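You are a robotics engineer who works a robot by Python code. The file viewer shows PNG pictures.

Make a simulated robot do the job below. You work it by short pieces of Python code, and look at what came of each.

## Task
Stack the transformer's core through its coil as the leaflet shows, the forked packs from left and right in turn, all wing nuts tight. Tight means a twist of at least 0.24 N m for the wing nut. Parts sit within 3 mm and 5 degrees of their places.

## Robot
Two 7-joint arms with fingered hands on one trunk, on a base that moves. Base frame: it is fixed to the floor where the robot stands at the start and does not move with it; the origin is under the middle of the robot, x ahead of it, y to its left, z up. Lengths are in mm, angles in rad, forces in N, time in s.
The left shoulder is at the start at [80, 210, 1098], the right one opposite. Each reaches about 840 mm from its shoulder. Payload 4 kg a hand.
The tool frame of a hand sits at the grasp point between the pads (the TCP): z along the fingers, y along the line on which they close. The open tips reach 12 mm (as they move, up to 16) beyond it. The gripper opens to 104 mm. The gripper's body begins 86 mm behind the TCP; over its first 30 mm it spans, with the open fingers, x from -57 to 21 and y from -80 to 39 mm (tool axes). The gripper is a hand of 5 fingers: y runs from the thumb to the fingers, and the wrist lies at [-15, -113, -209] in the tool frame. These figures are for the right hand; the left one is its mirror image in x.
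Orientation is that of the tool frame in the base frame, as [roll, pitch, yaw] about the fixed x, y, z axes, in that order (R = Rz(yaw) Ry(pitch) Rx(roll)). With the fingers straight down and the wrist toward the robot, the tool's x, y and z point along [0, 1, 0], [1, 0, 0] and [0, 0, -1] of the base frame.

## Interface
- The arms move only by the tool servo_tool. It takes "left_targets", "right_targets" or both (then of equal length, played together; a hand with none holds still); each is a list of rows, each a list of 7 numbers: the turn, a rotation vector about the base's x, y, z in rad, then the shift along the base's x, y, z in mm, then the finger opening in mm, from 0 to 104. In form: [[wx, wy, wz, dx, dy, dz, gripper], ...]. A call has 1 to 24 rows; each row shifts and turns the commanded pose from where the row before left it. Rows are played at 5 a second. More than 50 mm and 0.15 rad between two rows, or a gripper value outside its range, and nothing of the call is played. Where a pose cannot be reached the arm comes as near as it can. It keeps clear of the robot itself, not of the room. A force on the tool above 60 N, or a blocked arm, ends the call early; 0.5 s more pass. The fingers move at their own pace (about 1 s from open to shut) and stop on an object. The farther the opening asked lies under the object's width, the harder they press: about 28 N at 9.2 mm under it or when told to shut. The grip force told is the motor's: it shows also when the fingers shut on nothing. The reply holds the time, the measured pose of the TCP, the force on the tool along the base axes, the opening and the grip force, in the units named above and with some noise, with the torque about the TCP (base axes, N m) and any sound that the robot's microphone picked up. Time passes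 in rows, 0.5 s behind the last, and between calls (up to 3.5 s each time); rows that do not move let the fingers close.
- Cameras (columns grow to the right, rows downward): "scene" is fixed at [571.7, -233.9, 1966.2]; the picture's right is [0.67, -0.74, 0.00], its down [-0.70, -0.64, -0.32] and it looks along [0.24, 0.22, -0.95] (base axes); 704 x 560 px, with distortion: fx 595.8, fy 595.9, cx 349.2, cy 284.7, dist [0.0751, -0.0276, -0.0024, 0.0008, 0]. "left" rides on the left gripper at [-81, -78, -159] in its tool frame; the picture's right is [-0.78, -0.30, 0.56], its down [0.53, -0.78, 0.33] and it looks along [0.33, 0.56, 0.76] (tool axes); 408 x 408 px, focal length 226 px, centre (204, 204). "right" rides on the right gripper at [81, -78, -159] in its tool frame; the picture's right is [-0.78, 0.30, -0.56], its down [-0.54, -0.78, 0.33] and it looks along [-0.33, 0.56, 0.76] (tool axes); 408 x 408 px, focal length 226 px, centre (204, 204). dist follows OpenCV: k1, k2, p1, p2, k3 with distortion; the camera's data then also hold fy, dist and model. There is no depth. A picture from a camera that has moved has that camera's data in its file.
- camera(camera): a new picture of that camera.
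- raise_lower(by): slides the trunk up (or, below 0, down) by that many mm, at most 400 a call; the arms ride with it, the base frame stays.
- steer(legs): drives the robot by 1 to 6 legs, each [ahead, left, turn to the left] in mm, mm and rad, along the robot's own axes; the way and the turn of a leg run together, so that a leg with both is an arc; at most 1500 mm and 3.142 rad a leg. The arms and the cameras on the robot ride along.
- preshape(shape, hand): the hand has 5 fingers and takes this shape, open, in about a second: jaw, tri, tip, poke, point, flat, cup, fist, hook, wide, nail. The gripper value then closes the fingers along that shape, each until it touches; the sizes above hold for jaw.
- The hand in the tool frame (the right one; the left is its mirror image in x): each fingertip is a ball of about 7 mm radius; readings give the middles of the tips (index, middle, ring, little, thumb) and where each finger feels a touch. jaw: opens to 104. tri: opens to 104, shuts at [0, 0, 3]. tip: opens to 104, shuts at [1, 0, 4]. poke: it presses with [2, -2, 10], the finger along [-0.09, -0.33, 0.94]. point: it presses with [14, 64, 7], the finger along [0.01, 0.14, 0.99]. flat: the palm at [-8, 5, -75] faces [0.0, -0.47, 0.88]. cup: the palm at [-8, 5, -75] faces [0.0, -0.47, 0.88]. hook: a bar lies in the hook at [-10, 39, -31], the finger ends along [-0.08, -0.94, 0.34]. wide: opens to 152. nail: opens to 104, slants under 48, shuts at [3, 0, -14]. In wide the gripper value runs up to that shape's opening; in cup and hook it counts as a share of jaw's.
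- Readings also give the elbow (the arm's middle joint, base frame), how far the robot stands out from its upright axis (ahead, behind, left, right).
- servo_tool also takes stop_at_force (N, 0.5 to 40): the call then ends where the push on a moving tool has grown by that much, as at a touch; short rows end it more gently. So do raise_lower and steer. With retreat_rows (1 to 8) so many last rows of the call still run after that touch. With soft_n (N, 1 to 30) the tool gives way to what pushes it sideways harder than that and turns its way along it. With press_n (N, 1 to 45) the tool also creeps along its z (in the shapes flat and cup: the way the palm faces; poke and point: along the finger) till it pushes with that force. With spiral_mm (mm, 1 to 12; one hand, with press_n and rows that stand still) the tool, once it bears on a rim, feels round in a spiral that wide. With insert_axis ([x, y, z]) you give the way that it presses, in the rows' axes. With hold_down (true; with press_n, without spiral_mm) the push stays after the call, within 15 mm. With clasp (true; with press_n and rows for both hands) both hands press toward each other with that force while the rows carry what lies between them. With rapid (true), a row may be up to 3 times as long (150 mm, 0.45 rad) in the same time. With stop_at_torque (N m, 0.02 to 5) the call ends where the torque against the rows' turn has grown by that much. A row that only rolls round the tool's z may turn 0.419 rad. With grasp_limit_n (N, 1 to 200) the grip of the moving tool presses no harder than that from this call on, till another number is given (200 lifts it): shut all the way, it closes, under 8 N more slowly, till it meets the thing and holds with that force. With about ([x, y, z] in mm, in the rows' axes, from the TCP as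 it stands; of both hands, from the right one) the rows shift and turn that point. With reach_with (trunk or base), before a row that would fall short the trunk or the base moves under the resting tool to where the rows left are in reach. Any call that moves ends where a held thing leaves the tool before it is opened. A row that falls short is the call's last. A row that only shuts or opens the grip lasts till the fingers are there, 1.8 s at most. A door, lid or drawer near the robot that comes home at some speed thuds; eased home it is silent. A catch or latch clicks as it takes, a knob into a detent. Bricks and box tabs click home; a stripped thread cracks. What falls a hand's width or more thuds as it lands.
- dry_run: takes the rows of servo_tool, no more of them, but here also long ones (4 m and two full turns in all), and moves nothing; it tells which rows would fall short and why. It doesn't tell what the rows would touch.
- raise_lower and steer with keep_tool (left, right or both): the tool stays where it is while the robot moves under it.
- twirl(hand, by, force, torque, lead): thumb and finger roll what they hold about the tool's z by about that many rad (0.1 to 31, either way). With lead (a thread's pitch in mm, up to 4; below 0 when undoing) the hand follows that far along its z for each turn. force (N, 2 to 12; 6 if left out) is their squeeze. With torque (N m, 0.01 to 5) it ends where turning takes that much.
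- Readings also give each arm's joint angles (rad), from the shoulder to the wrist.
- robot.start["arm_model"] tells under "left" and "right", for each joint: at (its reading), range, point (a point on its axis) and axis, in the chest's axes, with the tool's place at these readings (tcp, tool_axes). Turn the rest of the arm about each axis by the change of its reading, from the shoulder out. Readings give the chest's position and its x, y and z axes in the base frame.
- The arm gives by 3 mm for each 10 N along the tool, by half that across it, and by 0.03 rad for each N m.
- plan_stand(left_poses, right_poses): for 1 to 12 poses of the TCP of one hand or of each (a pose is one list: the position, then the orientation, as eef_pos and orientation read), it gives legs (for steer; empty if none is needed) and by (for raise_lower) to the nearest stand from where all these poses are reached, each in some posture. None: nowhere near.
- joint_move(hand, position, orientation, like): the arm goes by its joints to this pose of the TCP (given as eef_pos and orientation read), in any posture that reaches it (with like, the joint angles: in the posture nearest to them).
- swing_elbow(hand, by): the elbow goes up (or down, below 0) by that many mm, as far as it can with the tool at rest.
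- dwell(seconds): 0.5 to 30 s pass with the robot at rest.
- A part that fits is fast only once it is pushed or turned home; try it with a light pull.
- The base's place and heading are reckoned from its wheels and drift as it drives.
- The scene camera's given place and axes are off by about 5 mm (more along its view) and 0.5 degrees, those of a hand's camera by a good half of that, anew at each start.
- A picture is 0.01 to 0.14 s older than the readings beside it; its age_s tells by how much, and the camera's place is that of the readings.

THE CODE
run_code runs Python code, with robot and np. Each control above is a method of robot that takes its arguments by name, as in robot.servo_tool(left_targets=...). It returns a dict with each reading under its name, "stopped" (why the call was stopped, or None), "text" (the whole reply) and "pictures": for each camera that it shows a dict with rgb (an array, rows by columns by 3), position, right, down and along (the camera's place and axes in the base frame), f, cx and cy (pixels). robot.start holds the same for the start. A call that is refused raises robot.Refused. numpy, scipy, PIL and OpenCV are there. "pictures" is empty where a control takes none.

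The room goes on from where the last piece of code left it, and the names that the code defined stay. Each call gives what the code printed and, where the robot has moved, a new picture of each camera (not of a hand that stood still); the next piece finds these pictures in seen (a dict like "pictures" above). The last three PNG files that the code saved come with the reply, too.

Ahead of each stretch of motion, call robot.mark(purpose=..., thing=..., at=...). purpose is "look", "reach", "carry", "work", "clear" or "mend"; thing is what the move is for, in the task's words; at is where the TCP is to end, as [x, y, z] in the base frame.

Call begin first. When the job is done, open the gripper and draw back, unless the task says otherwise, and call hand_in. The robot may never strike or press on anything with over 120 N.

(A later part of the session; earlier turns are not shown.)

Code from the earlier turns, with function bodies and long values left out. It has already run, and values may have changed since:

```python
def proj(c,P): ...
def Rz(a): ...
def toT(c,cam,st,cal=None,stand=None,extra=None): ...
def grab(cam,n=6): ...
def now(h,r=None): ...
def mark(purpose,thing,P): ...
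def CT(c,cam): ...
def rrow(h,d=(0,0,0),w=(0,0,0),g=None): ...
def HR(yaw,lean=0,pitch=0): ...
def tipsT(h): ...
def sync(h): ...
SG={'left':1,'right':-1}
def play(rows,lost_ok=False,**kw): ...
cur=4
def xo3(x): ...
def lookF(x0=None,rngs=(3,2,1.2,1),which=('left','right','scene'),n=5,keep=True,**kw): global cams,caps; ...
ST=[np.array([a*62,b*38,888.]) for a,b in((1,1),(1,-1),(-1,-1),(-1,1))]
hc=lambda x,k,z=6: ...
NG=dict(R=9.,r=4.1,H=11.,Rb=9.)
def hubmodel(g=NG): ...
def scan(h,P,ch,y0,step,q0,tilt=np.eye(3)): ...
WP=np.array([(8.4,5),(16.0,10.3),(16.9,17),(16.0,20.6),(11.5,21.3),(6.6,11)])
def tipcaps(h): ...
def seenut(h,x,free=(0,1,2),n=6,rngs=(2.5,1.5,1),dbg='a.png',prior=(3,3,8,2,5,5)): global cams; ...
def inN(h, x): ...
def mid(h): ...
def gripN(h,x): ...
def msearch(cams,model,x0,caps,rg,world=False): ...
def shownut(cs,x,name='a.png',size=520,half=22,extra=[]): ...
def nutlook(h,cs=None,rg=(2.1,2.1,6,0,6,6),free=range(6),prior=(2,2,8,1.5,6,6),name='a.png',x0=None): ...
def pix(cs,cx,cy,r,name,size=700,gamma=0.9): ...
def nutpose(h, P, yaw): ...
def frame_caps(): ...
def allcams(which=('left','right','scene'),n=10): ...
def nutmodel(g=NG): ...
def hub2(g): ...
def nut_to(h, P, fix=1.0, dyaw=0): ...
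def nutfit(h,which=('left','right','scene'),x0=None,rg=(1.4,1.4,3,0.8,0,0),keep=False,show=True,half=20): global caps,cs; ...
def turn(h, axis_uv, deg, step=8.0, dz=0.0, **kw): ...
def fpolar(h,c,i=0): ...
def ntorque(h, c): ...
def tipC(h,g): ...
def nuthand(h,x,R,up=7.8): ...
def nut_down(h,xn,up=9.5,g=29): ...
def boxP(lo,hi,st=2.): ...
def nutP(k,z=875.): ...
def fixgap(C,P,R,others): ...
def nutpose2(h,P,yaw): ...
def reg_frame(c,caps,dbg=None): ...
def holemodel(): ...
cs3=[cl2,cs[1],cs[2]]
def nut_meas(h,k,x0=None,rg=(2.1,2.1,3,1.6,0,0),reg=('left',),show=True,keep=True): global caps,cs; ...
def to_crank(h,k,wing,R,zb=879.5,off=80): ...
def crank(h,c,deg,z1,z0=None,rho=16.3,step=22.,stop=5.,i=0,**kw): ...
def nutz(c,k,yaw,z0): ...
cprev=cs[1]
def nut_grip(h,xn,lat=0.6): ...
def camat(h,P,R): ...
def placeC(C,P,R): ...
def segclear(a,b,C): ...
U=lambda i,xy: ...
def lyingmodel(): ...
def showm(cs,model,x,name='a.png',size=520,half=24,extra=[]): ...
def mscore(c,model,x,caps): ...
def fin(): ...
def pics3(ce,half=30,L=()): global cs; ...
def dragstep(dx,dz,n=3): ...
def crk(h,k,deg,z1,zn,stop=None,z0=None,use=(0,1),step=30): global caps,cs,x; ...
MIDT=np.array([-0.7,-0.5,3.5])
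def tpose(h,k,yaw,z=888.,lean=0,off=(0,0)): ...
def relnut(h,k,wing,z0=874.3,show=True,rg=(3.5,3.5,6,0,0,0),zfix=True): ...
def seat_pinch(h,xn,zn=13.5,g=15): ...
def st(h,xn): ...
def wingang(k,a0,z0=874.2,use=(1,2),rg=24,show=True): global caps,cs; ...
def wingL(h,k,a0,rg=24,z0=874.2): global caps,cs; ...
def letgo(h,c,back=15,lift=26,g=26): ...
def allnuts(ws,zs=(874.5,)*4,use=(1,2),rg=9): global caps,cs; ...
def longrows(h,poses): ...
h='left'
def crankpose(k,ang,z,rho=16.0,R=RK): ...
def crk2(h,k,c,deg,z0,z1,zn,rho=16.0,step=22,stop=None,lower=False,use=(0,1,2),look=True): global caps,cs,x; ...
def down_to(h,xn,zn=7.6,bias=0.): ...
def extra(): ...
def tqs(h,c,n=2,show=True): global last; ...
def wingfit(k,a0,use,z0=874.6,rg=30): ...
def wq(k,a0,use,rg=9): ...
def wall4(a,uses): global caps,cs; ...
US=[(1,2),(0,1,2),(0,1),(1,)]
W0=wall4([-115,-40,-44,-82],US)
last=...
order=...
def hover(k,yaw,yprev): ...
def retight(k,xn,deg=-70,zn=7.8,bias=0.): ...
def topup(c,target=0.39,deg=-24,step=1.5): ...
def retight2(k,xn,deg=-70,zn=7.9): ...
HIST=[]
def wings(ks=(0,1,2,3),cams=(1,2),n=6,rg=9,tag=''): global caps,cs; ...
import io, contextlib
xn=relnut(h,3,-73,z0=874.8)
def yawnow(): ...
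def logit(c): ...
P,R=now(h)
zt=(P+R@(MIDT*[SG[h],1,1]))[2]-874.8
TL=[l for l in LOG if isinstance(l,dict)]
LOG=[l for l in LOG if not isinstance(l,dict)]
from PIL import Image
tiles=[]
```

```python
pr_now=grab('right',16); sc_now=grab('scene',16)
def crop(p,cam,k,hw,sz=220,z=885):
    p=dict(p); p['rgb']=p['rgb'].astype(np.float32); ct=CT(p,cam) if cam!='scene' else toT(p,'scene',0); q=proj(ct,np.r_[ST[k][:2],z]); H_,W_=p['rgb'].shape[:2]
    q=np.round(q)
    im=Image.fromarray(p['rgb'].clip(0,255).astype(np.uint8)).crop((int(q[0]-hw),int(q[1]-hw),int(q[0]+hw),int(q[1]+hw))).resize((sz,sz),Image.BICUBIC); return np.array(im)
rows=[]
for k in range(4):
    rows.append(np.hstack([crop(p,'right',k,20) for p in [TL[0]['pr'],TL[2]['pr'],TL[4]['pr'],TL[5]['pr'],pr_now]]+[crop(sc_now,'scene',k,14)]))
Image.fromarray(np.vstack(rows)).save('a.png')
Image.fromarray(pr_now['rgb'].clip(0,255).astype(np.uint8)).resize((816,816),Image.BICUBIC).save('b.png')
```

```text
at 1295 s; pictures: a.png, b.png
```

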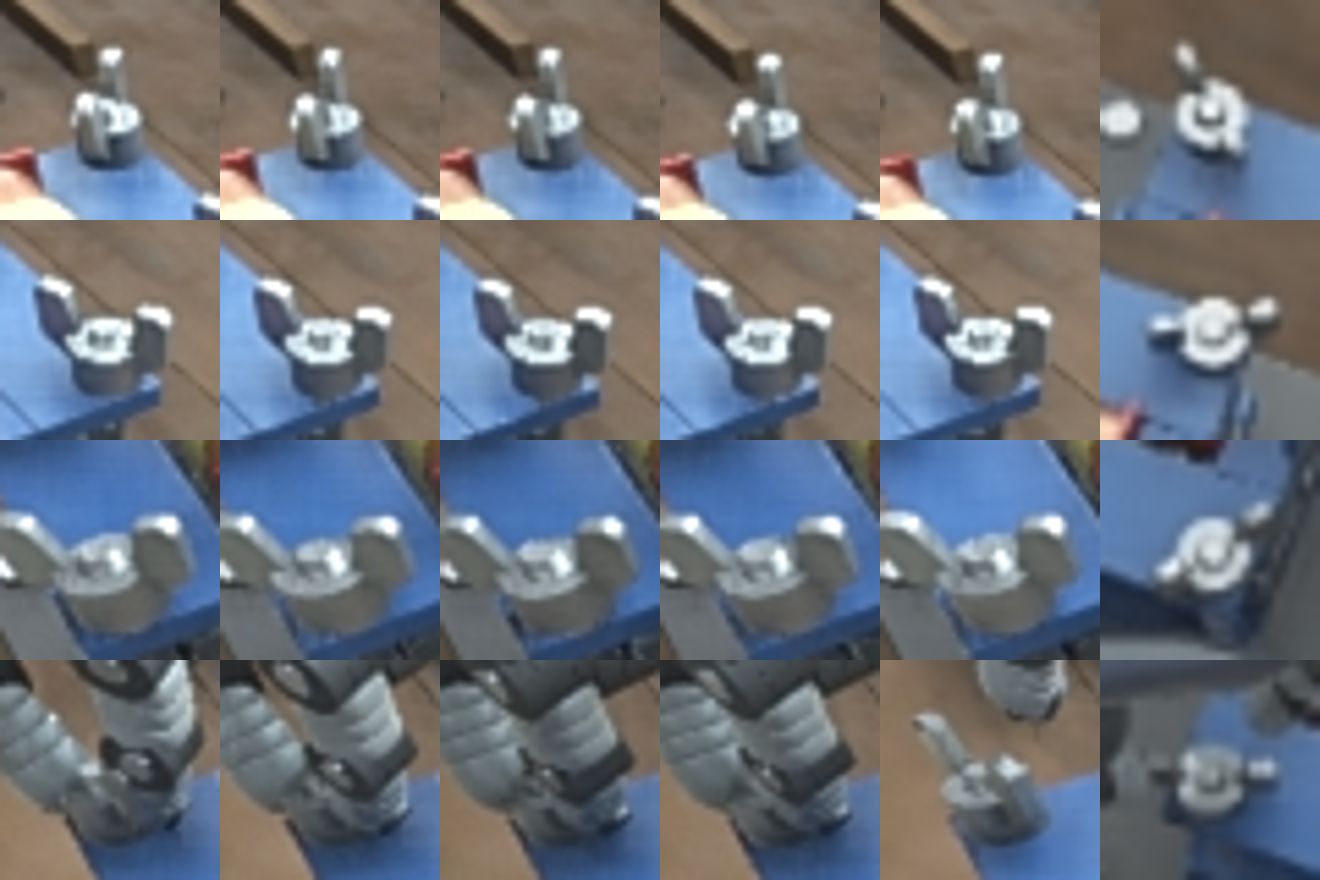

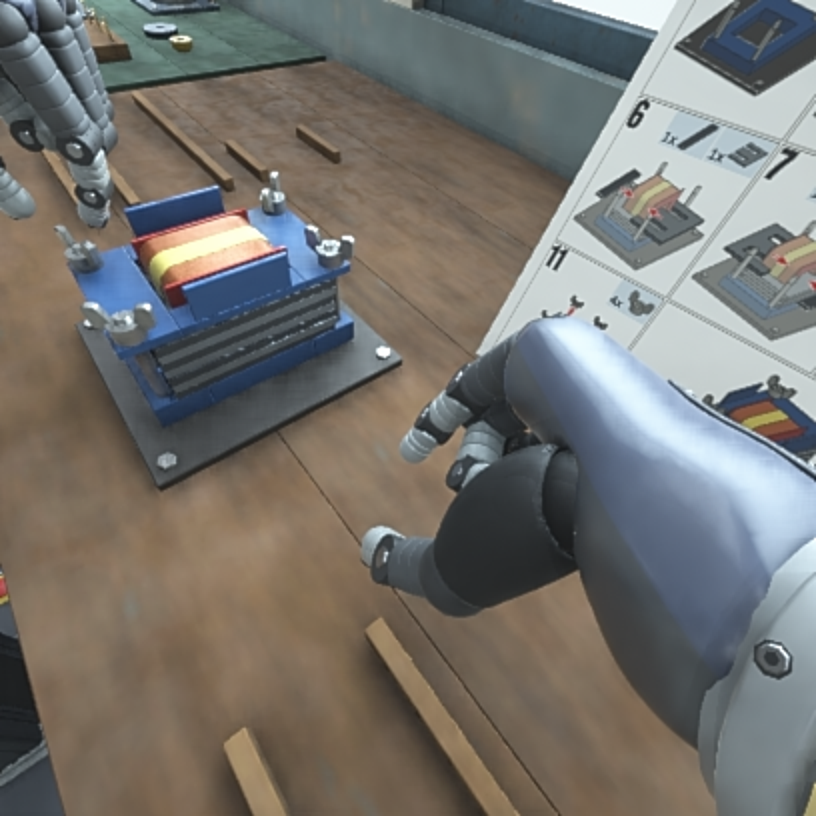

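```python
import cv2
from scipy.optimize import least_squares
from scipy.ndimage import map_coordinates, gaussian_filter
print(NG)
def ctof(p,cam):
    p=dict(p); p['rgb']=p['rgb'].astype(np.float32); return CT(p,cam) if cam!='scene' else toT(p,'scene',0)
def dangle(pA,pB,cam,k,a,r=11.5,zt=892.,hw=None,dbg=False):
    # turn of nut k from picture A to picture B (CCW positive = easing back), by tracking wing tips; camera at rest
    ct=ctof(pA,cam); A=gaussian_filter(pA['rgb'].astype(float).mean(2),0.5); B=gaussian_filter(pB['rgb'].astype(float).mean(2),0.5)
    sc=ct['f']/np.linalg.norm(np.r_[ST[k][:2],zt]-ct['position']); hw=hw or max(2.0,4.5*sc)
    J=[];D=[]
    for s in (1,-1):
        P=lambda t:np.r_[ST[k][:2]+s*r*np.array([np.cos(np.radians(t)),np.sin(np.radians(t))]),zt]
        q=proj(ct,P(a)); J.append(proj(ct,P(a+.5))-proj(ct,P(a-.5)))
        g=np.mgrid[-hw:hw+.01:0.5,-hw:hw+.01:0.5].reshape(2,-1); w=np.exp(-(g**2).sum(0)/(2*(hw*0.7)**2))
        TA=map_coordinates(A,[q[1]+g[0],q[0]+g[1]],order=3)
        f=lambda x:(map_coordinates(B,[q[1]+g[0]+x[1],q[0]+g[1]+x[0]],order=3)*(1+x[2])+x[3]*30-TA)*w
        D.append(least_squares(f,np.zeros(4),diff_step=None).x[:2])
    j=J[0]-J[1]; d=D[0]-D[1]
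    if dbg: print(j.round(3),d.round(2))
    return round(float(j@d/(j@j)),1)
for k,a in ((0,-131),(1,-60),(2,-37)):
    print(k,[dangle(pr_now,l['pr'],'right',k,a) for l in TL])
```

```text
{'R': 8.55, 'r': 3.95, 'H': 10.0, 'Rb': 8.5}
0 [-1.4, 0.2, 0.1, -0.9, 0.2, -0.0]
1 [-0.1, -0.4, -0.5, -0.0, -0.6, -0.4]
2 [-0.3, -0.2, -0.4, -0.2, -0.5, -0.6]
at 1295 s; pictures: none, as the robot has not moved
```

```python
from PIL import ImageDraw
with contextlib.redirect_stdout(io.StringIO()): cs,caps=allcams(n=8)
exR=cs[1]['ex']; exL=cs[0]['ex']
def wingpoly(k,a,s,y):
    Rw=Rz(np.radians(a)); return np.array([np.r_[ST[k][:2],874.8]+Rw@np.array([s*p[0],y,p[1]]) for p in WP])
def ov(p,cam,k,ex,angs=(),hw=16,sz=400,gam=0.75,lo=30,hi=190):
    p=dict(p); p['rgb']=p['rgb'].astype(np.float32); ct=toT(p,cam,cur,extra=ex); q=np.round(proj(ct,np.r_[ST[k][:2],886])); s=sz/(2*hw)
    a=p['rgb'][int(q[1]-hw):int(q[1]+hw),int(q[0]-hw):int(q[0]+hw)]; a=(((a-lo)/(hi-lo)).clip(0,1)*255).astype(np.uint8)
    im=Image.fromarray(a).resize((sz,sz),Image.LANCZOS); d=ImageDraw.Draw(im)
    for an,col in angs:
        for sg in (1,-1):
            for y in (1.8,-1.8):
                pp=(proj(ct,wingpoly(k,an,sg,y))-(q-hw)+0.5)*s; d.line([tuple(v) for v in pp],fill=col,width=1)
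    return np.array(im)
ps=[l['pr'] for l in TL[:5]]+[pr_now]
Image.fromarray(np.vstack([np.hstack([ov(p,'right',3,exR) for p in ps[:3]]),np.hstack([ov(p,'right',3,exR) for p in ps[3:]])])).save('a.png')
an=((-93,'red'),(-110,'lime'))
Image.fromarray(np.vstack([np.hstack([ov(p,'right',3,exR,an) for p in ps[:3]]),np.hstack([ov(p,'right',3,exR,an) for p in ps[3:]])])).save('b.png')
ps=[l['pl'] for l in TL[:6]]
Image.fromarray(np.vstack([np.hstack([ov(p,'left',3,exL,an,hw=28) for p in ps[:3]]),np.hstack([ov(p,'left',3,exL,an,hw=28) for p in ps[3:]])])).save('c.png')
print(exR,exL)
```

```text
[ 0.42240246  0.44393593  0.74708836  0.19479788  0.05153481 -0.28352244] [ 1.54219189 -0.02625293  0.70075709  0.03151768 -0.34039931 -0.11295697]
at 1295 s; pictures: a.png, b.png, c.png
```

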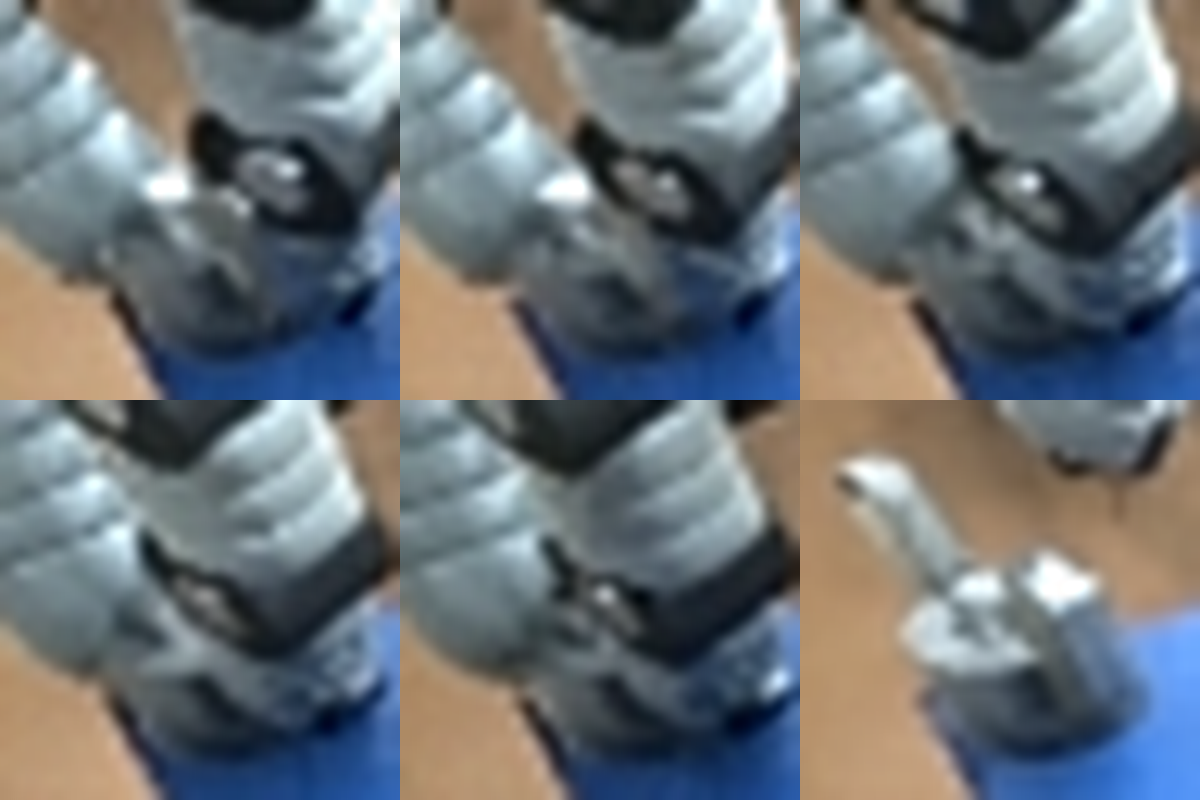

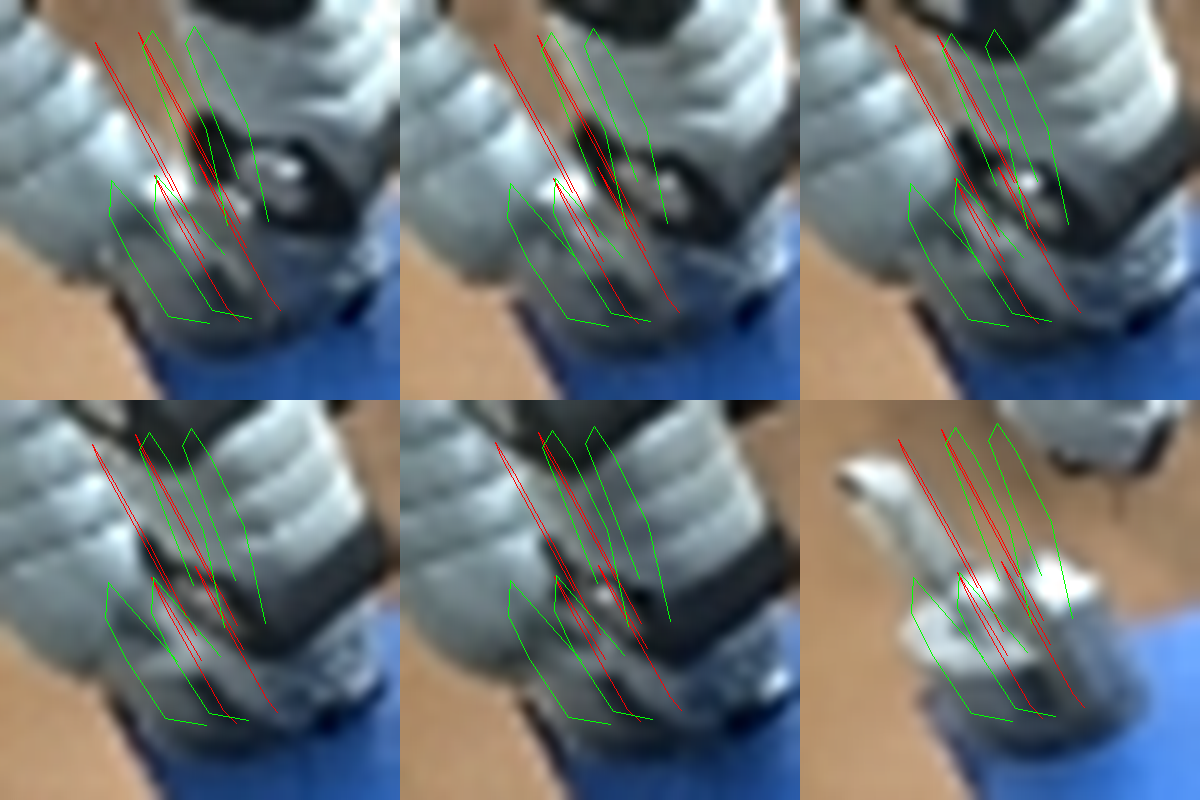

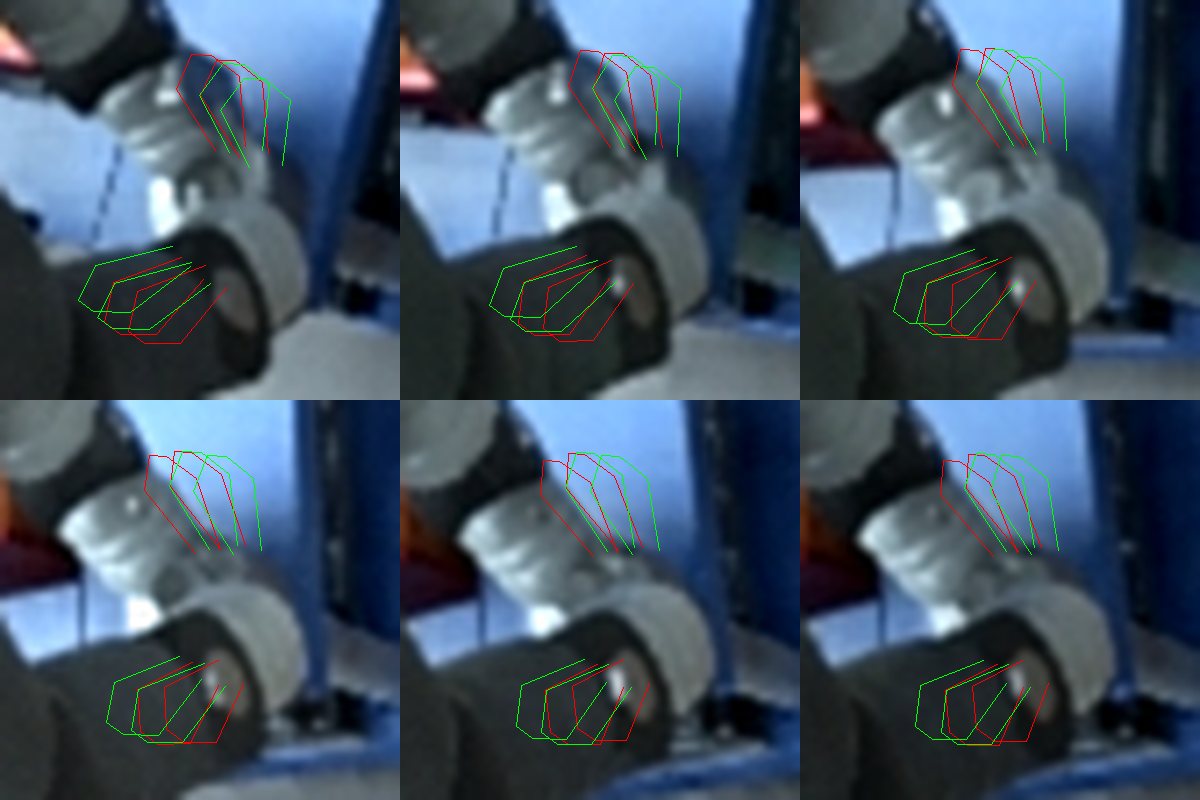

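```python
found=[]
def walk(name,v,depth=0):
    if isinstance(v,dict):
        if 'rgb' in v and hasattr(v['rgb'],'shape'): found.append((name,v)); return
        if depth<3:
            for k,x in list(v.items())[:60]: walk(f'{name}[{k!r}]',x,depth+1)
    elif isinstance(v,(list,tuple)) and depth<3:
        for i,x in enumerate(v[:60]): walk(f'{name}[{i}]',x,depth+1)
keys=list(globals().keys())
for n_ in keys:
    if n_.startswith('_') or n_ in('found','TL','LOG'): continue
    walk(n_,globals()[n_])
print(len(found))
for n_,v in found[-70:]: print(n_,v['rgb'].shape[:2],np.round(v.get('position',[0,0,0])))
print(keys[-90:])
import glob,os
print([(f,int(os.path.getmtime(f))%100000) for f in sorted(glob.glob('*.*'),key=os.path.getmtime)][-20:])
```

```text
141
S15 (560, 704) [ 572. -234. 1966.]
s15 (560, 704) [-344. -176. 1965.]
L16 (408, 408) [ 754.   58. 1058.]
R16 (408, 408) [ 777. -212. 1118.]
c16 (408, 408) [ -76.   32. 1057.]
r16 (408, 408) [-150. -226. 1116.]
S16 (560, 704) [ 572. -234. 1966.]
s16 (560, 704) [-344. -176. 1965.]
obs2[0][0] (408, 408) [ -76.   32. 1057.]
obs2[1][0] (408, 408) [ -76.   32. 1057.]
obs2[2][0] (408, 408) [ -76.   32. 1057.]
obs2[3][0] (408, 408) [ -76.   32. 1057.]
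obs2[4][0] (408, 408) [ -76.   32. 1057.]
obs2[5][0] (408, 408) [ -76.   32. 1057.]
obs2[6][0] (408, 408) [ -76.   32. 1057.]
obs2[7][0] (408, 408) [ -76.   32. 1057.]
obs2[8][0] (408, 408) [ -76.   32. 1057.]
obs2[9][0] (408, 408) [ -76.   32. 1057.]
obs2[10][0] (408, 408) [-150. -226. 1116.]
obs2[11][0] (408, 408) [-150. -226. 1116.]
obs2[12][0] (408, 408) [-150. -226. 1116.]
obs2[13][0] (408, 408) [-150. -226. 1116.]
obs2[14][0] (408, 408) [-150. -226. 1116.]
obs2[15][0] (408, 408) [-150. -226. 1116.]
obs2[16][0] (560, 704) [-344. -176. 1965.]
obs2[17][0] (560, 704) [-344. -176. 1965.]
obs2[18][0] (560, 704) [-344. -176. 1965.]
obs2[19][0] (560, 704) [-344. -176. 1965.]
obs2[20][0] (560, 704) [-344. -176. 1965.]
obs2[21][0] (560, 704) [-344. -176. 1965.]
L17 (408, 408) [ 692.   55. 1046.]
R17 (408, 408) [ 777. -212. 1118.]
S17 (560, 704) [ 572. -234. 1966.]
cams[0] (408, 408) [-133.   83.  970.]
r17 (408, 408) [-150. -226. 1115.]
L18 (408, 408) [ 790.  320. 1002.]
c18 (408, 408) [  57.  262. 1001.]
S18 (560, 704) [ 572. -234. 1966.]
s18 (560, 704) [-344. -176. 1965.]
c_raw (408, 408) [  57.  261. 1001.]
cr (408, 408) [-131.  -67. 1043.]
cs[0] (408, 408) [-177.   30. 1070.]
cs[1] (408, 408) [ -65. -265. 1046.]
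cs[2] (560, 704) [-344. -176. 1965.]
cl_col (408, 408) [ 27. 194. 995.]
cS (560, 704) [-344. -176. 1965.]
V5[0] (408, 408) [ -86.  199. 1055.]
V5[1] (408, 408) [  -5.  -31. 1090.]
V5[2] (560, 704) [-344. -176. 1965.]
cI3 (408, 408) [320. 103. 978.]
eo[0][0] (408, 408) [ -86.  200. 1109.]
eo[1][0] (408, 408) [ -86.  200. 1109.]
eo[2][0] (408, 408) [-131.  -67. 1043.]
eo[3][0] (408, 408) [-131.  -67. 1043.]
cB6 (408, 408) [ -75. -131. 1030.]
cA (408, 408) [254. -94. 857.]
cB (408, 408) [252. -79. 847.]
cs_['pictures']['scene'] (560, 704) [ 572. -234. 1966.]
cn2 (408, 408) [245. -18. 869.]
cnut2 (408, 408) [295. -59. 988.]
cL (408, 408) [-138.   85. 1013.]
cR (408, 408) [ -87. -203. 1066.]
cs3[0] (408, 408) [  -8.   63. 1086.]
cs3[1] (408, 408) [ -87. -202. 1065.]
cs3[2] (560, 704) [-344. -176. 1965.]
cl2 (408, 408) [  -8.   63. 1086.]
cprev (408, 408) [ -88. -202. 1065.]
ct (408, 408) [ -66. -265. 1045.]
pr_now (408, 408) [ 870. -217. 1048.]
sc_now (560, 704) [ 572. -234. 1966.]
['xl', 'lat', 'path', 'PA', 'mscore', 'ro', 'fin', 'zs', 'pics3', 'dragstep', 'm_', 'stud', 'MIDT', 'tpose', 'yw', 'relnut', 'seat_pinch', 'wingang', 'tqs', 'wingL', 'C13', 'tab', 'nc', 'letgo', 'allnuts', 'N4', 'longrows', 'LP', 'Y0', 'ys', 'pl', 'RP', 'KLs', 'RS', 'T4', 'e_', 'crk2', 'down_to', 'cc1', 'cm', 'extra', 'stp', 'tch', 'AR', 'FA', 'seq', 'y0', 'y1', 'wingfit', 'rowsI', 'a0', 'io', 'contextlib', 'wq', 'wall4', 'US', 'W0', 'order', 'yp', 'kp', 'hover', 'retight', 'topup', 'retight2', 'WA', 'HIST', 'wings', 'zt', 'yaw1', 'gs', 'yawnow', 'logit', 'TL', 'tx', 'tiles', 'row', 'key', 'ct', 'hw', 'pr_now', 'sc_now', 'ctof', 'dangle', 'exR', 'exL', 'wingpoly', 'ov', 'an', 'found', 'walk']
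[('now.json', 0), ('printed.txt', 48896), ('a.png', 67906), ('b.png', 67907), ('c.png', 67907)]
at 1295 s; pictures: none, as the robot has not moved
```

```python
print(W0, US, order)
def ovT(ct,k,angs=(),half=24,sz=260,lo=20,hi=230):
    q=np.round(proj(ct,np.r_[ST[k][:2],886])); hw=int(np.ceil(half*ct['f']/((np.r_[ST[k][:2],886]-ct['position'])@ct['along']))); s=sz/(2*hw)
    im=Image.fromarray((((ct['rgb']-lo)/(hi-lo)).clip(0,1)*255).astype(np.uint8)).crop((int(q[0]-hw),int(q[1]-hw),int(q[0]+hw),int(q[1]+hw))).resize((sz,sz),Image.LANCZOS); d=ImageDraw.Draw(im)
    for an,col in angs:
        for sg in (1,-1):
            for y in (1.8,-1.8):
                pp=(proj(ct,wingpoly(k,an,sg,y))-(q-hw)+0.5)*s; d.line([tuple(v) for v in pp],fill=col,width=1)
    return np.array(im)
NOW=[-131,-61,-37,-74]
Image.fromarray(np.vstack([np.hstack([ovT(c_,k,((NOW[k],'red'),)) for k in range(4)]) for c_ in cs])).save('a.png')
out=[]
for c_ in (cs3[0],cs3[1],cs3[2],cprev):
    try: out.append(np.hstack([ovT(c_,k,((NOW[k],'red'),)) for k in range(4)]))
    except Exception as e: print(e)
Image.fromarray(np.vstack(out)).save('b.png')
```

```text
[[-115.3, -115.4], [-35.7, -36.3, -36.4], [-47.2, -46.3], [-83.3]] [(1, 2), (0, 1, 2), (0, 1), (1,)] ((1, -345, -420), (3, -395, -456), (0, -247, -306))
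at 1295 s; pictures: a.png, b.png
```

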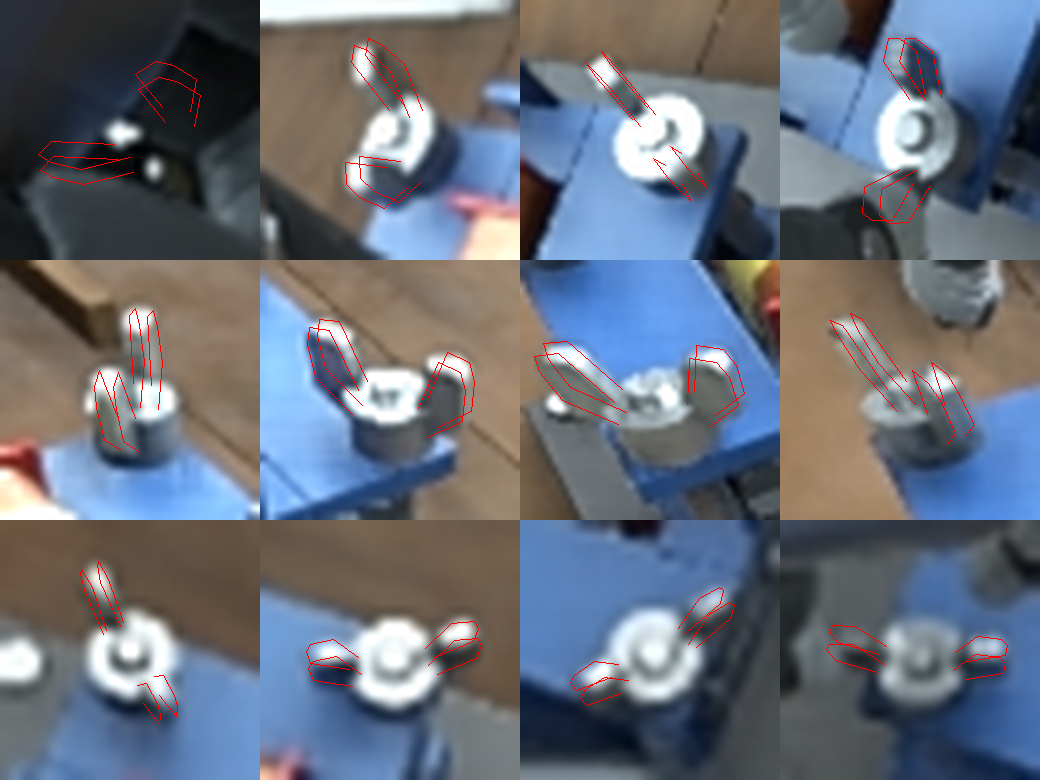

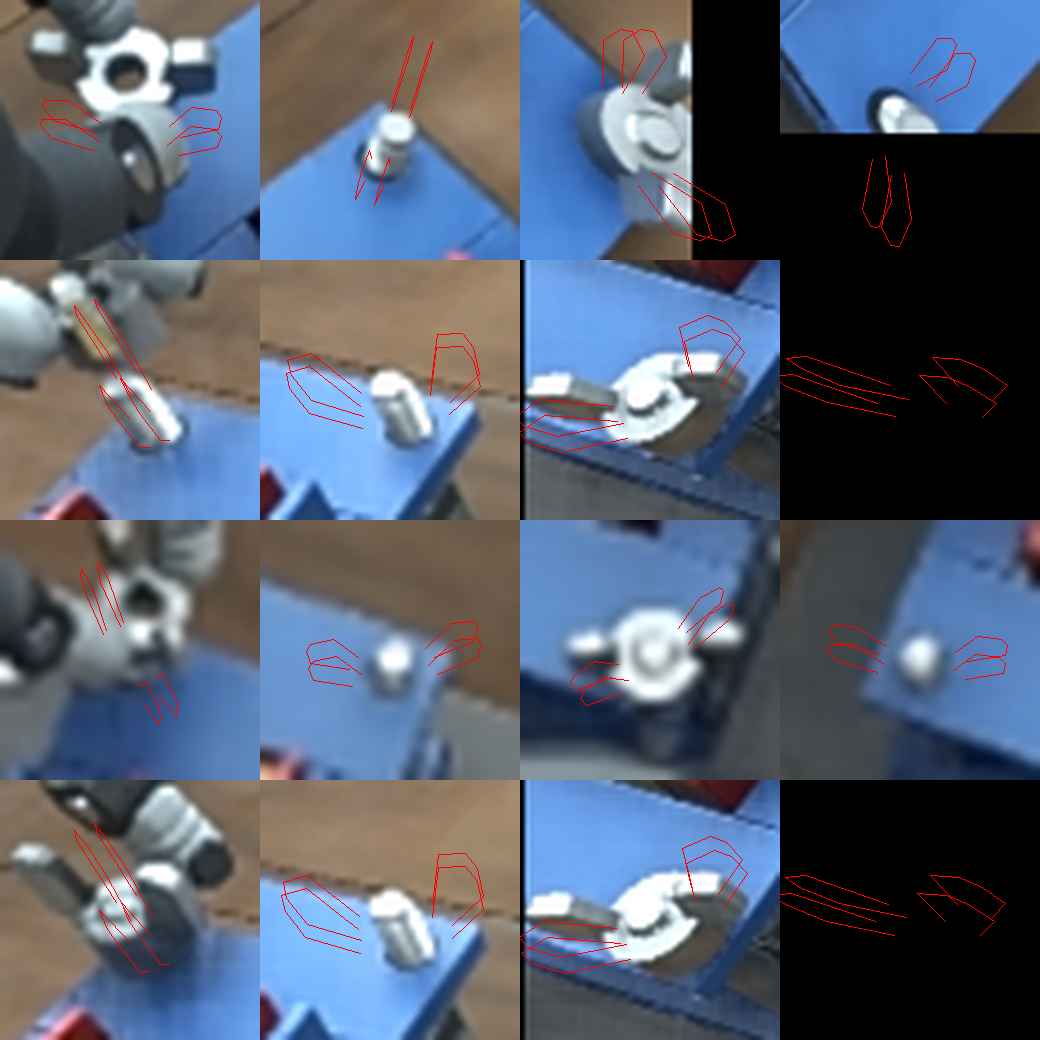

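```python
WA=[-131,-61,-37,-74]
sync(h)
poses=[tpose(h,2,-347,z=902),tpose(h,2,-347,z=882),tpose(h,2,-380,z=882),tpose(h,2,-420,z=882)]
r=robot.dry_run(left_targets=longrows(h,poses)); print(r['text'][:900])
```

```text
every row is in reach
left fingertips at the last pose, as now bent (base frame): [[808.0, -13.0, 880.0], [795.0, 9.0, 931.0], [803.0, 23.0, 940.0], [808.0, 33.0, 946.0], [776.0, 13.0, 881.0]]
at 1295 s; pictures: scene
```

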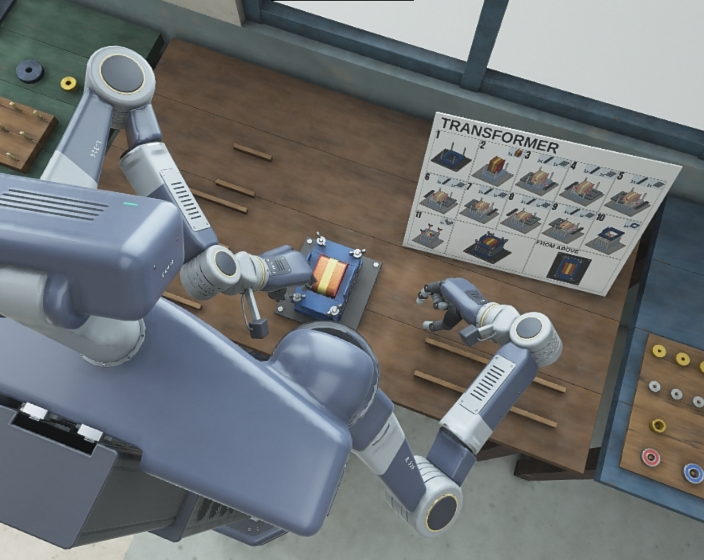

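```python
hover(2,-347,-402)
xn=relnut(h,2,-37,z0=874.8)
print(xn)
prA=grab('right',16); scA=grab('scene',16)
print([dangle(pr_now,prA,'right',k,WA[k]) for k in range(4)])
```

```text
track err left [-0.3  1.5 -1.8] [-0.16 -0.07  0.01]
left T [-62.  -35.7 903.7] rpy [-0.2 -0.  13. ] F [1.5 0.5 0.1] M [0.01 0.03 0.02] w 19.5 gf 0.0 q [-0.57  1.48 -1.89  1.63 -2.09  1.77 -0.66] elb [  13.  170. 1201.]
    tips [-0.1, 18.0, 4.4] [-0.1, -18.9, 2.8] mean F 
  t 1296.9 chest z 1226.9 []
fit [-64.39 -38.81 -39.4  874.8    0.     0.  ] n [73] rms 0.31 sd [0.2 0.2 1.6] {}
[[21.0, 2.4, 24.5], [-15.9, 2.4, 26.1]]
[-64.3932619  -38.81327827 -39.39729252 874.8          0.           0.        ]
[-0.6, -0.4, -0.7, -1.5]
at 1297 s; pictures: scene, left, a.png
```

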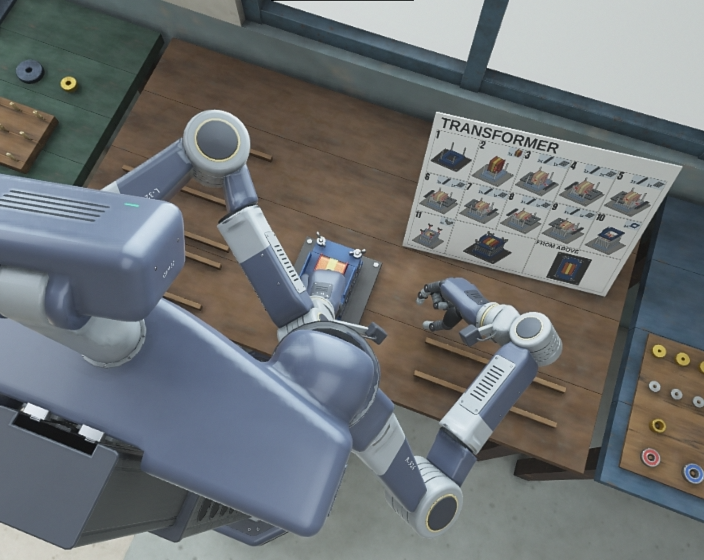

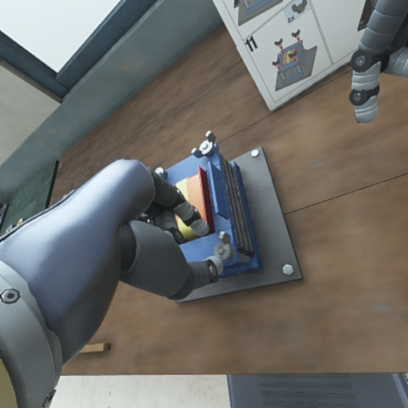

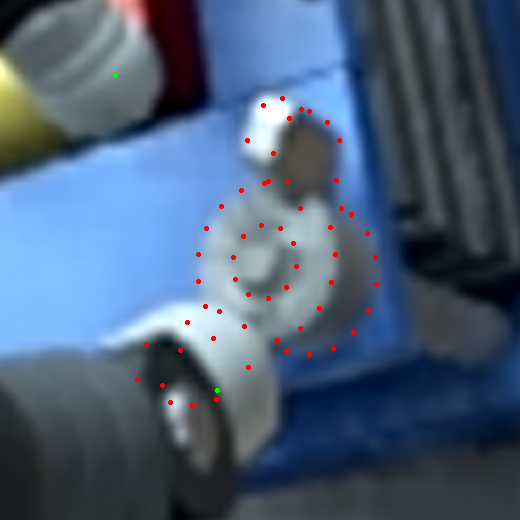

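```python
TL2=[]
def logit(c):
    L=dict(last); t=ntorque(h,c)[0]; y=yawnow()
    pl=last['pictures'].get('left') if last.get('pictures') else None
    pr=robot.camera(camera='right')['pictures']['right']
    if pl is None: pl=robot.camera(camera='left')['pictures']['left']
    TL2.append(dict(t=L['clock'],tq=t,yaw=y,pl=pl,pr=pr,stopped=L['stopped'],tips=(L[h+'_fingertips'][0],L[h+'_fingertips'][4]),ex=extra()))
    return t
mark('reach','wing nut (to retighten it)',np.r_[ST[2][:2],883])
down_to(h,xn,zn=7.8,bias=-1.3)
P,R=now(h); zt=(P+R@(MIDT*[SG[h],1,1]))[2]-874.8
print('zt',zt)
if zt<10.5:
    d=xo3(xn)+[0,0,7.9]-(P+R@MIDT); d[:2]*=0.6; d[2]=0.4 if last['stopped'] else max(d[2],-1.2)
    play({h:[rrow(h,d),rrow(h,g=0)]},grasp_limit_n=11,quiet=True); st(h,xn); logit(mid(h)[:2])
    c=(xn[:2]+mid(h)[:2])/2; mark('work','wing nut (retighten it)',now(h)[0])
    with contextlib.redirect_stdout(io.StringIO()):
        turn(h,c,-32,step=5,stop_at_torque=0.2); t=logit(c)
        if t<0.3:
            turn(h,c,-40,step=1.9,stop_at_torque=float(np.clip(0.33-t,0.05,0.3))); t=logit(c)
    t=tqs(h,c,1); logit(c)
    if t<0.35 and yawnow()>-50: t=topup(c,target=0.37,deg=-14,step=1.2); logit(c)
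    print('final',t,yawnow())
    if t>0.3:
        mark('clear','wing nut',np.r_[ST[2][:2],908]); letgo(h,c,back=18)
for l in TL2: print(l['t'],l['yaw'],l['tq'],l['stopped'],l['tips'],l['ex'])
prB=grab('right',16); scB=grab('scene',16)
for k in range(4): print(k,[dangle(prA,l['pr'],'right',k,WA[k]) for l in TL2],dangle(prA,prB,'right',k,WA[k]))
```

```text
[ -1.2   1.1 -10.1]
None
tips [[17.0, 1.6, 9.1], [-19.9, 1.6, 10.7]] tool [-0.1, 18.0, 4.4] [-0.1, -18.9, 2.8] touch None w 19.5 gf 0.1 tq [-0.02]
zt 10.002412686946514
tips [[11.4, 1.8, 8.6], [-13.4, 1.8, 10.4]] tool [-2.0, 11.9, 4.9] [0.0, -12.8, 3.1] touch [[-3.4, 7.8, 4.6], None, None, None, [-0.9, -8.4, 4.0]] w 9.7 gf 11.2 tq [0.034]
[-64.5 -37.5 887.9] mean [0.1 1.7 0.4] tq 0.311 [-1.4, 11.1, 3.4] [-5.9, -13.6, 3.2] 10.8 []
left T [-63.  -35.9 887.5] rpy [  0.2   0.  -22.7] F [1.1 2.3 0.6] M [ 0.02 -0.05  0.37] w 10.1 gf 11.9 q [-0.42  1.54 -2.07  1.84 -2.35  1.39 -1.03] elb [  33.  209. 1225.]
    tips [-3.4, 10.7, 4.1] [-5.9, -13.6, 3.2] mean F 
  t 1305.1 chest z 1227.4 ['left_touch: [[-4.7, 10.0, 3.3], -, -, -, [-1.3, -12.3, 2.0]]', 'stopped in row 3 (left hand): the torque grew by the amount asked; the commanded pose is now the measured one']
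tips [[10.7, -1.3, 8.6], [-13.7, -1.3, 9.5]] tool [-3.4, 10.7, 4.1] [-5.9, -13.6, 3.2] touch [[-4.7, 10.0, 3.3], None, None, None, [-1.3, -12.3, 2.0]] w 10.1 gf 11.9 tq [0.37]
[-63.  -35.8 887.5] mean [1.  1.9 1.2] tq 0.379 [-3.4, 10.7, 4.1] [-5.9, -13.6, 3.2] 11.6 []
final 0.379 -22.9
  track err left [ 0.7 -0.  -1.4] [-0.05 -0.07 -0.75]
left T [-63.2 -37.2 912.1] rpy [ 0.2 -0.   5.5] F [0.2 0.6 0.1] M [-0.01 -0.04  0.01] w 30.0 gf 0.0 q [-0.55  1.51 -1.91  1.68 -2.11  1.72 -0.74] elb [  18.  172. 1212.]
    tips [0.5, 21.8, 2.8] [0.4, -20.7, 3.3] mean F 
  t 1308.2 chest z 1227.4 []
1300.8 13.1 0.041 None ([-2.0, 11.9, 4.9], [0.0, -12.8, 3.1]) []
1302.5 -18.4 0.232 None ([-1.4, 11.1, 3.4], [-5.0, -12.9, 3.3]) []
1303.7 -22.3 0.301 stopped in row 4 (left hand): the torque grew by the amount asked; the commanded pose is now the measured one ([-1.4, 11.1, 3.4], [-5.9, -13.6, 3.2]) ['stopped in row 4 (left hand): the torque grew by the amount asked; the commanded pose is now the measured one']
1304.2 -22.3 0.311 None ([-1.4, 11.1, 3.4], [-5.9, -13.6, 3.2]) []
1305.6 -22.9 0.379 None ([-3.4, 10.7, 4.1], [-5.9, -13.6, 3.2]) []
0 [-1.1, -0.1, -0.9, 0.6, -0.4] 0.8
1 [0.0, -0.3, 0.1, -0.2, -0.0] 0.3
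2 [0.1, -4.7, -2.0, -1.1, 2.8] -5.1
3 [-19.6, -8.4, -5.4, -9.6, -5.0] 0.4
at 1308 s; pictures: scene, left
```

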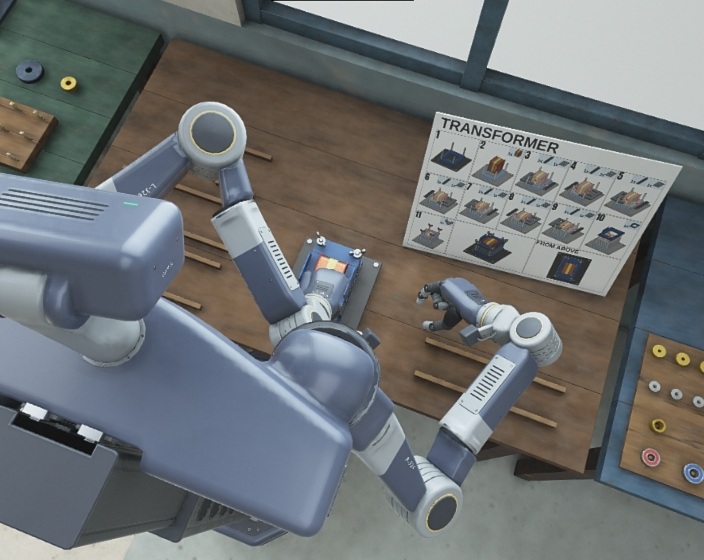

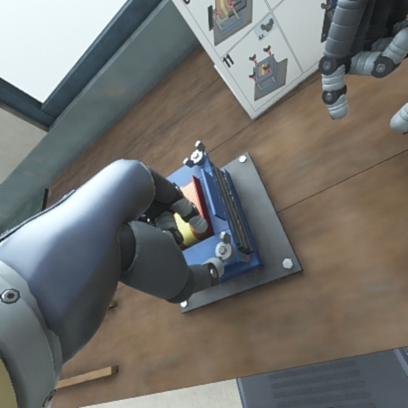

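```python
with contextlib.redirect_stdout(io.StringIO()): cs,caps=allcams(n=10)
print([dangle(pr_now,prB,'right',k,WA[k]) for k in range(4)])
print([dangle(sc_now,scB,'scene',k,WA[k]) for k in range(2)])
print('S2 left',wq(2,-42,(0,),rg=9),'right',wq(2,-42,(1,),rg=9))
ctA=toT(prA,'right',cur,extra=cs[1]['ex']); ctB=toT(prB,'right',cur,extra=cs[1]['ex']); ct0=toT(pr_now,'right',cur,extra=cs[1]['ex'])
Image.fromarray(np.vstack([np.hstack([ovT(c_,k,((WA[k],'red'),)) for k in range(4)]) for c_ in (ct0,ctA,ctB,cs[0])])).save('a.png')
```

```text
[0.4, -0.1, -5.6, -1.2]
[-0.0, 0.4]
S2 left -42.6 right -41.7
at 1308 s; pictures: a.png
```

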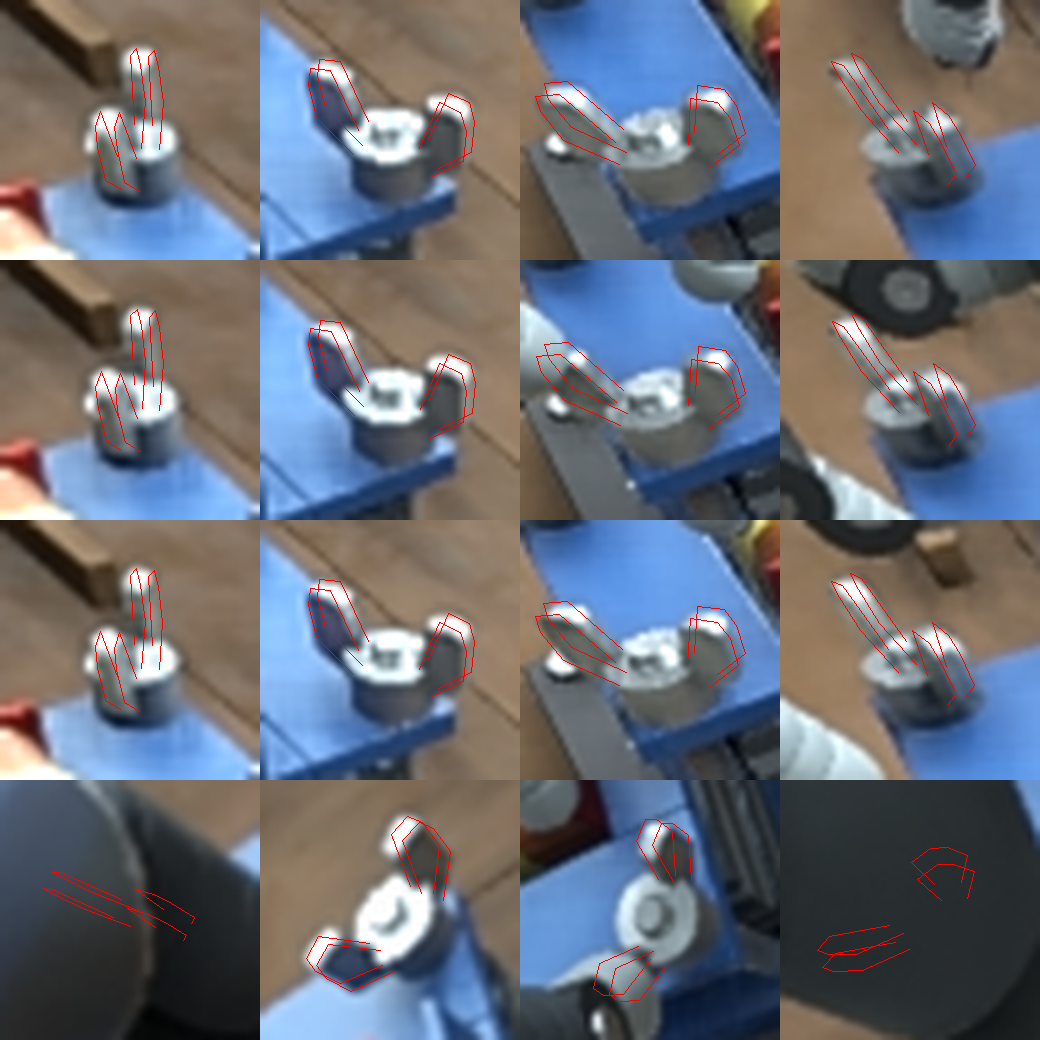

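```python
WA=[-131,-61,-42,-74]
sync(h)
poses=[tpose(h,2,-345,z=920),(tpose(h,0,-305,z=925)[0]*0.5+tpose(h,2,-305,z=925)[0]*0.5,HR(-305)),tpose(h,0,-258,z=902),tpose(h,0,-258,z=882),tpose(h,0,-295,z=882),tpose(h,0,-330,z=882)]
r=robot.dry_run(left_targets=longrows(h,poses)); print(r['text'][:900])
```

```text
every row is in reach
left fingertips at the last pose, as now bent (base frame): [[893.0, 130.0, 883.0], [870.0, 116.0, 934.0], [856.0, 124.0, 942.0], [847.0, 130.0, 948.0], [867.0, 97.0, 883.0]]
at 1308 s; pictures: scene
```

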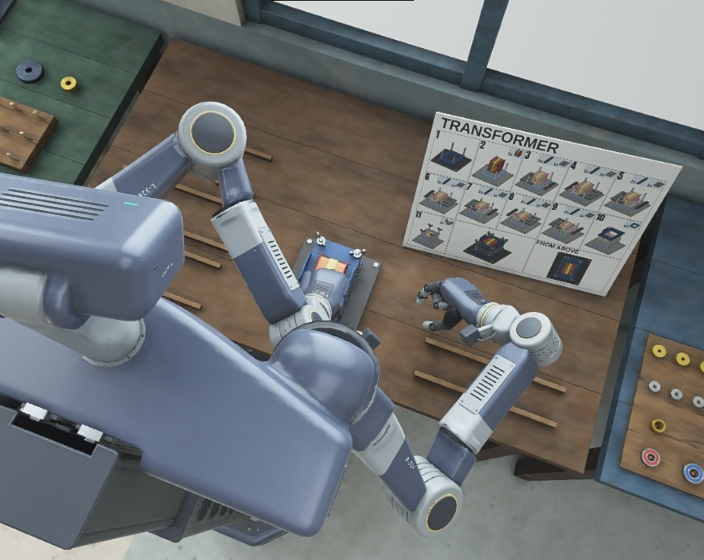

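```python
hover(0,-258,-354.5)
xn=relnut(h,0,-131,z0=874.8)
print(xn)
prC=grab('right',16)
print([dangle(prB,prC,'right',k,WA[k]) for k in range(4)])
```

```text
track err left [-1.3 -1.1  1. ] [0.18 0.16 0.4 ]
left T [ 60.   37.2 906.5] rpy [  0.1  -0.2 102.4] F [0.4 0.1 0.3] M [-0.01 -0.01 -0.01] w 22.6 gf 0.0 q [-0.45  1.54 -2.01  0.94 -1.33  1.85  0.  ] elb [  27.  200. 1226.]
    tips [0.7, 18.4, 4.0] [-1.0, -18.9, 2.4] mean F 
  t 1311.6 chest z 1230.3 []
fit [  59.32   35.56 -126.26  874.8     0.      0.  ] n [57] rms 0.33 sd [0.2 0.2 2.8] {}
[[19.9, -1.2, 27.8], [-17.5, -1.2, 29.2]]
[  59.32181714   35.55797058 -126.25718131  874.8           0.            0.        ]
[-0.3, 0.2, -0.1, -0.0]
at 1312 s; pictures: scene, left, a.png
```

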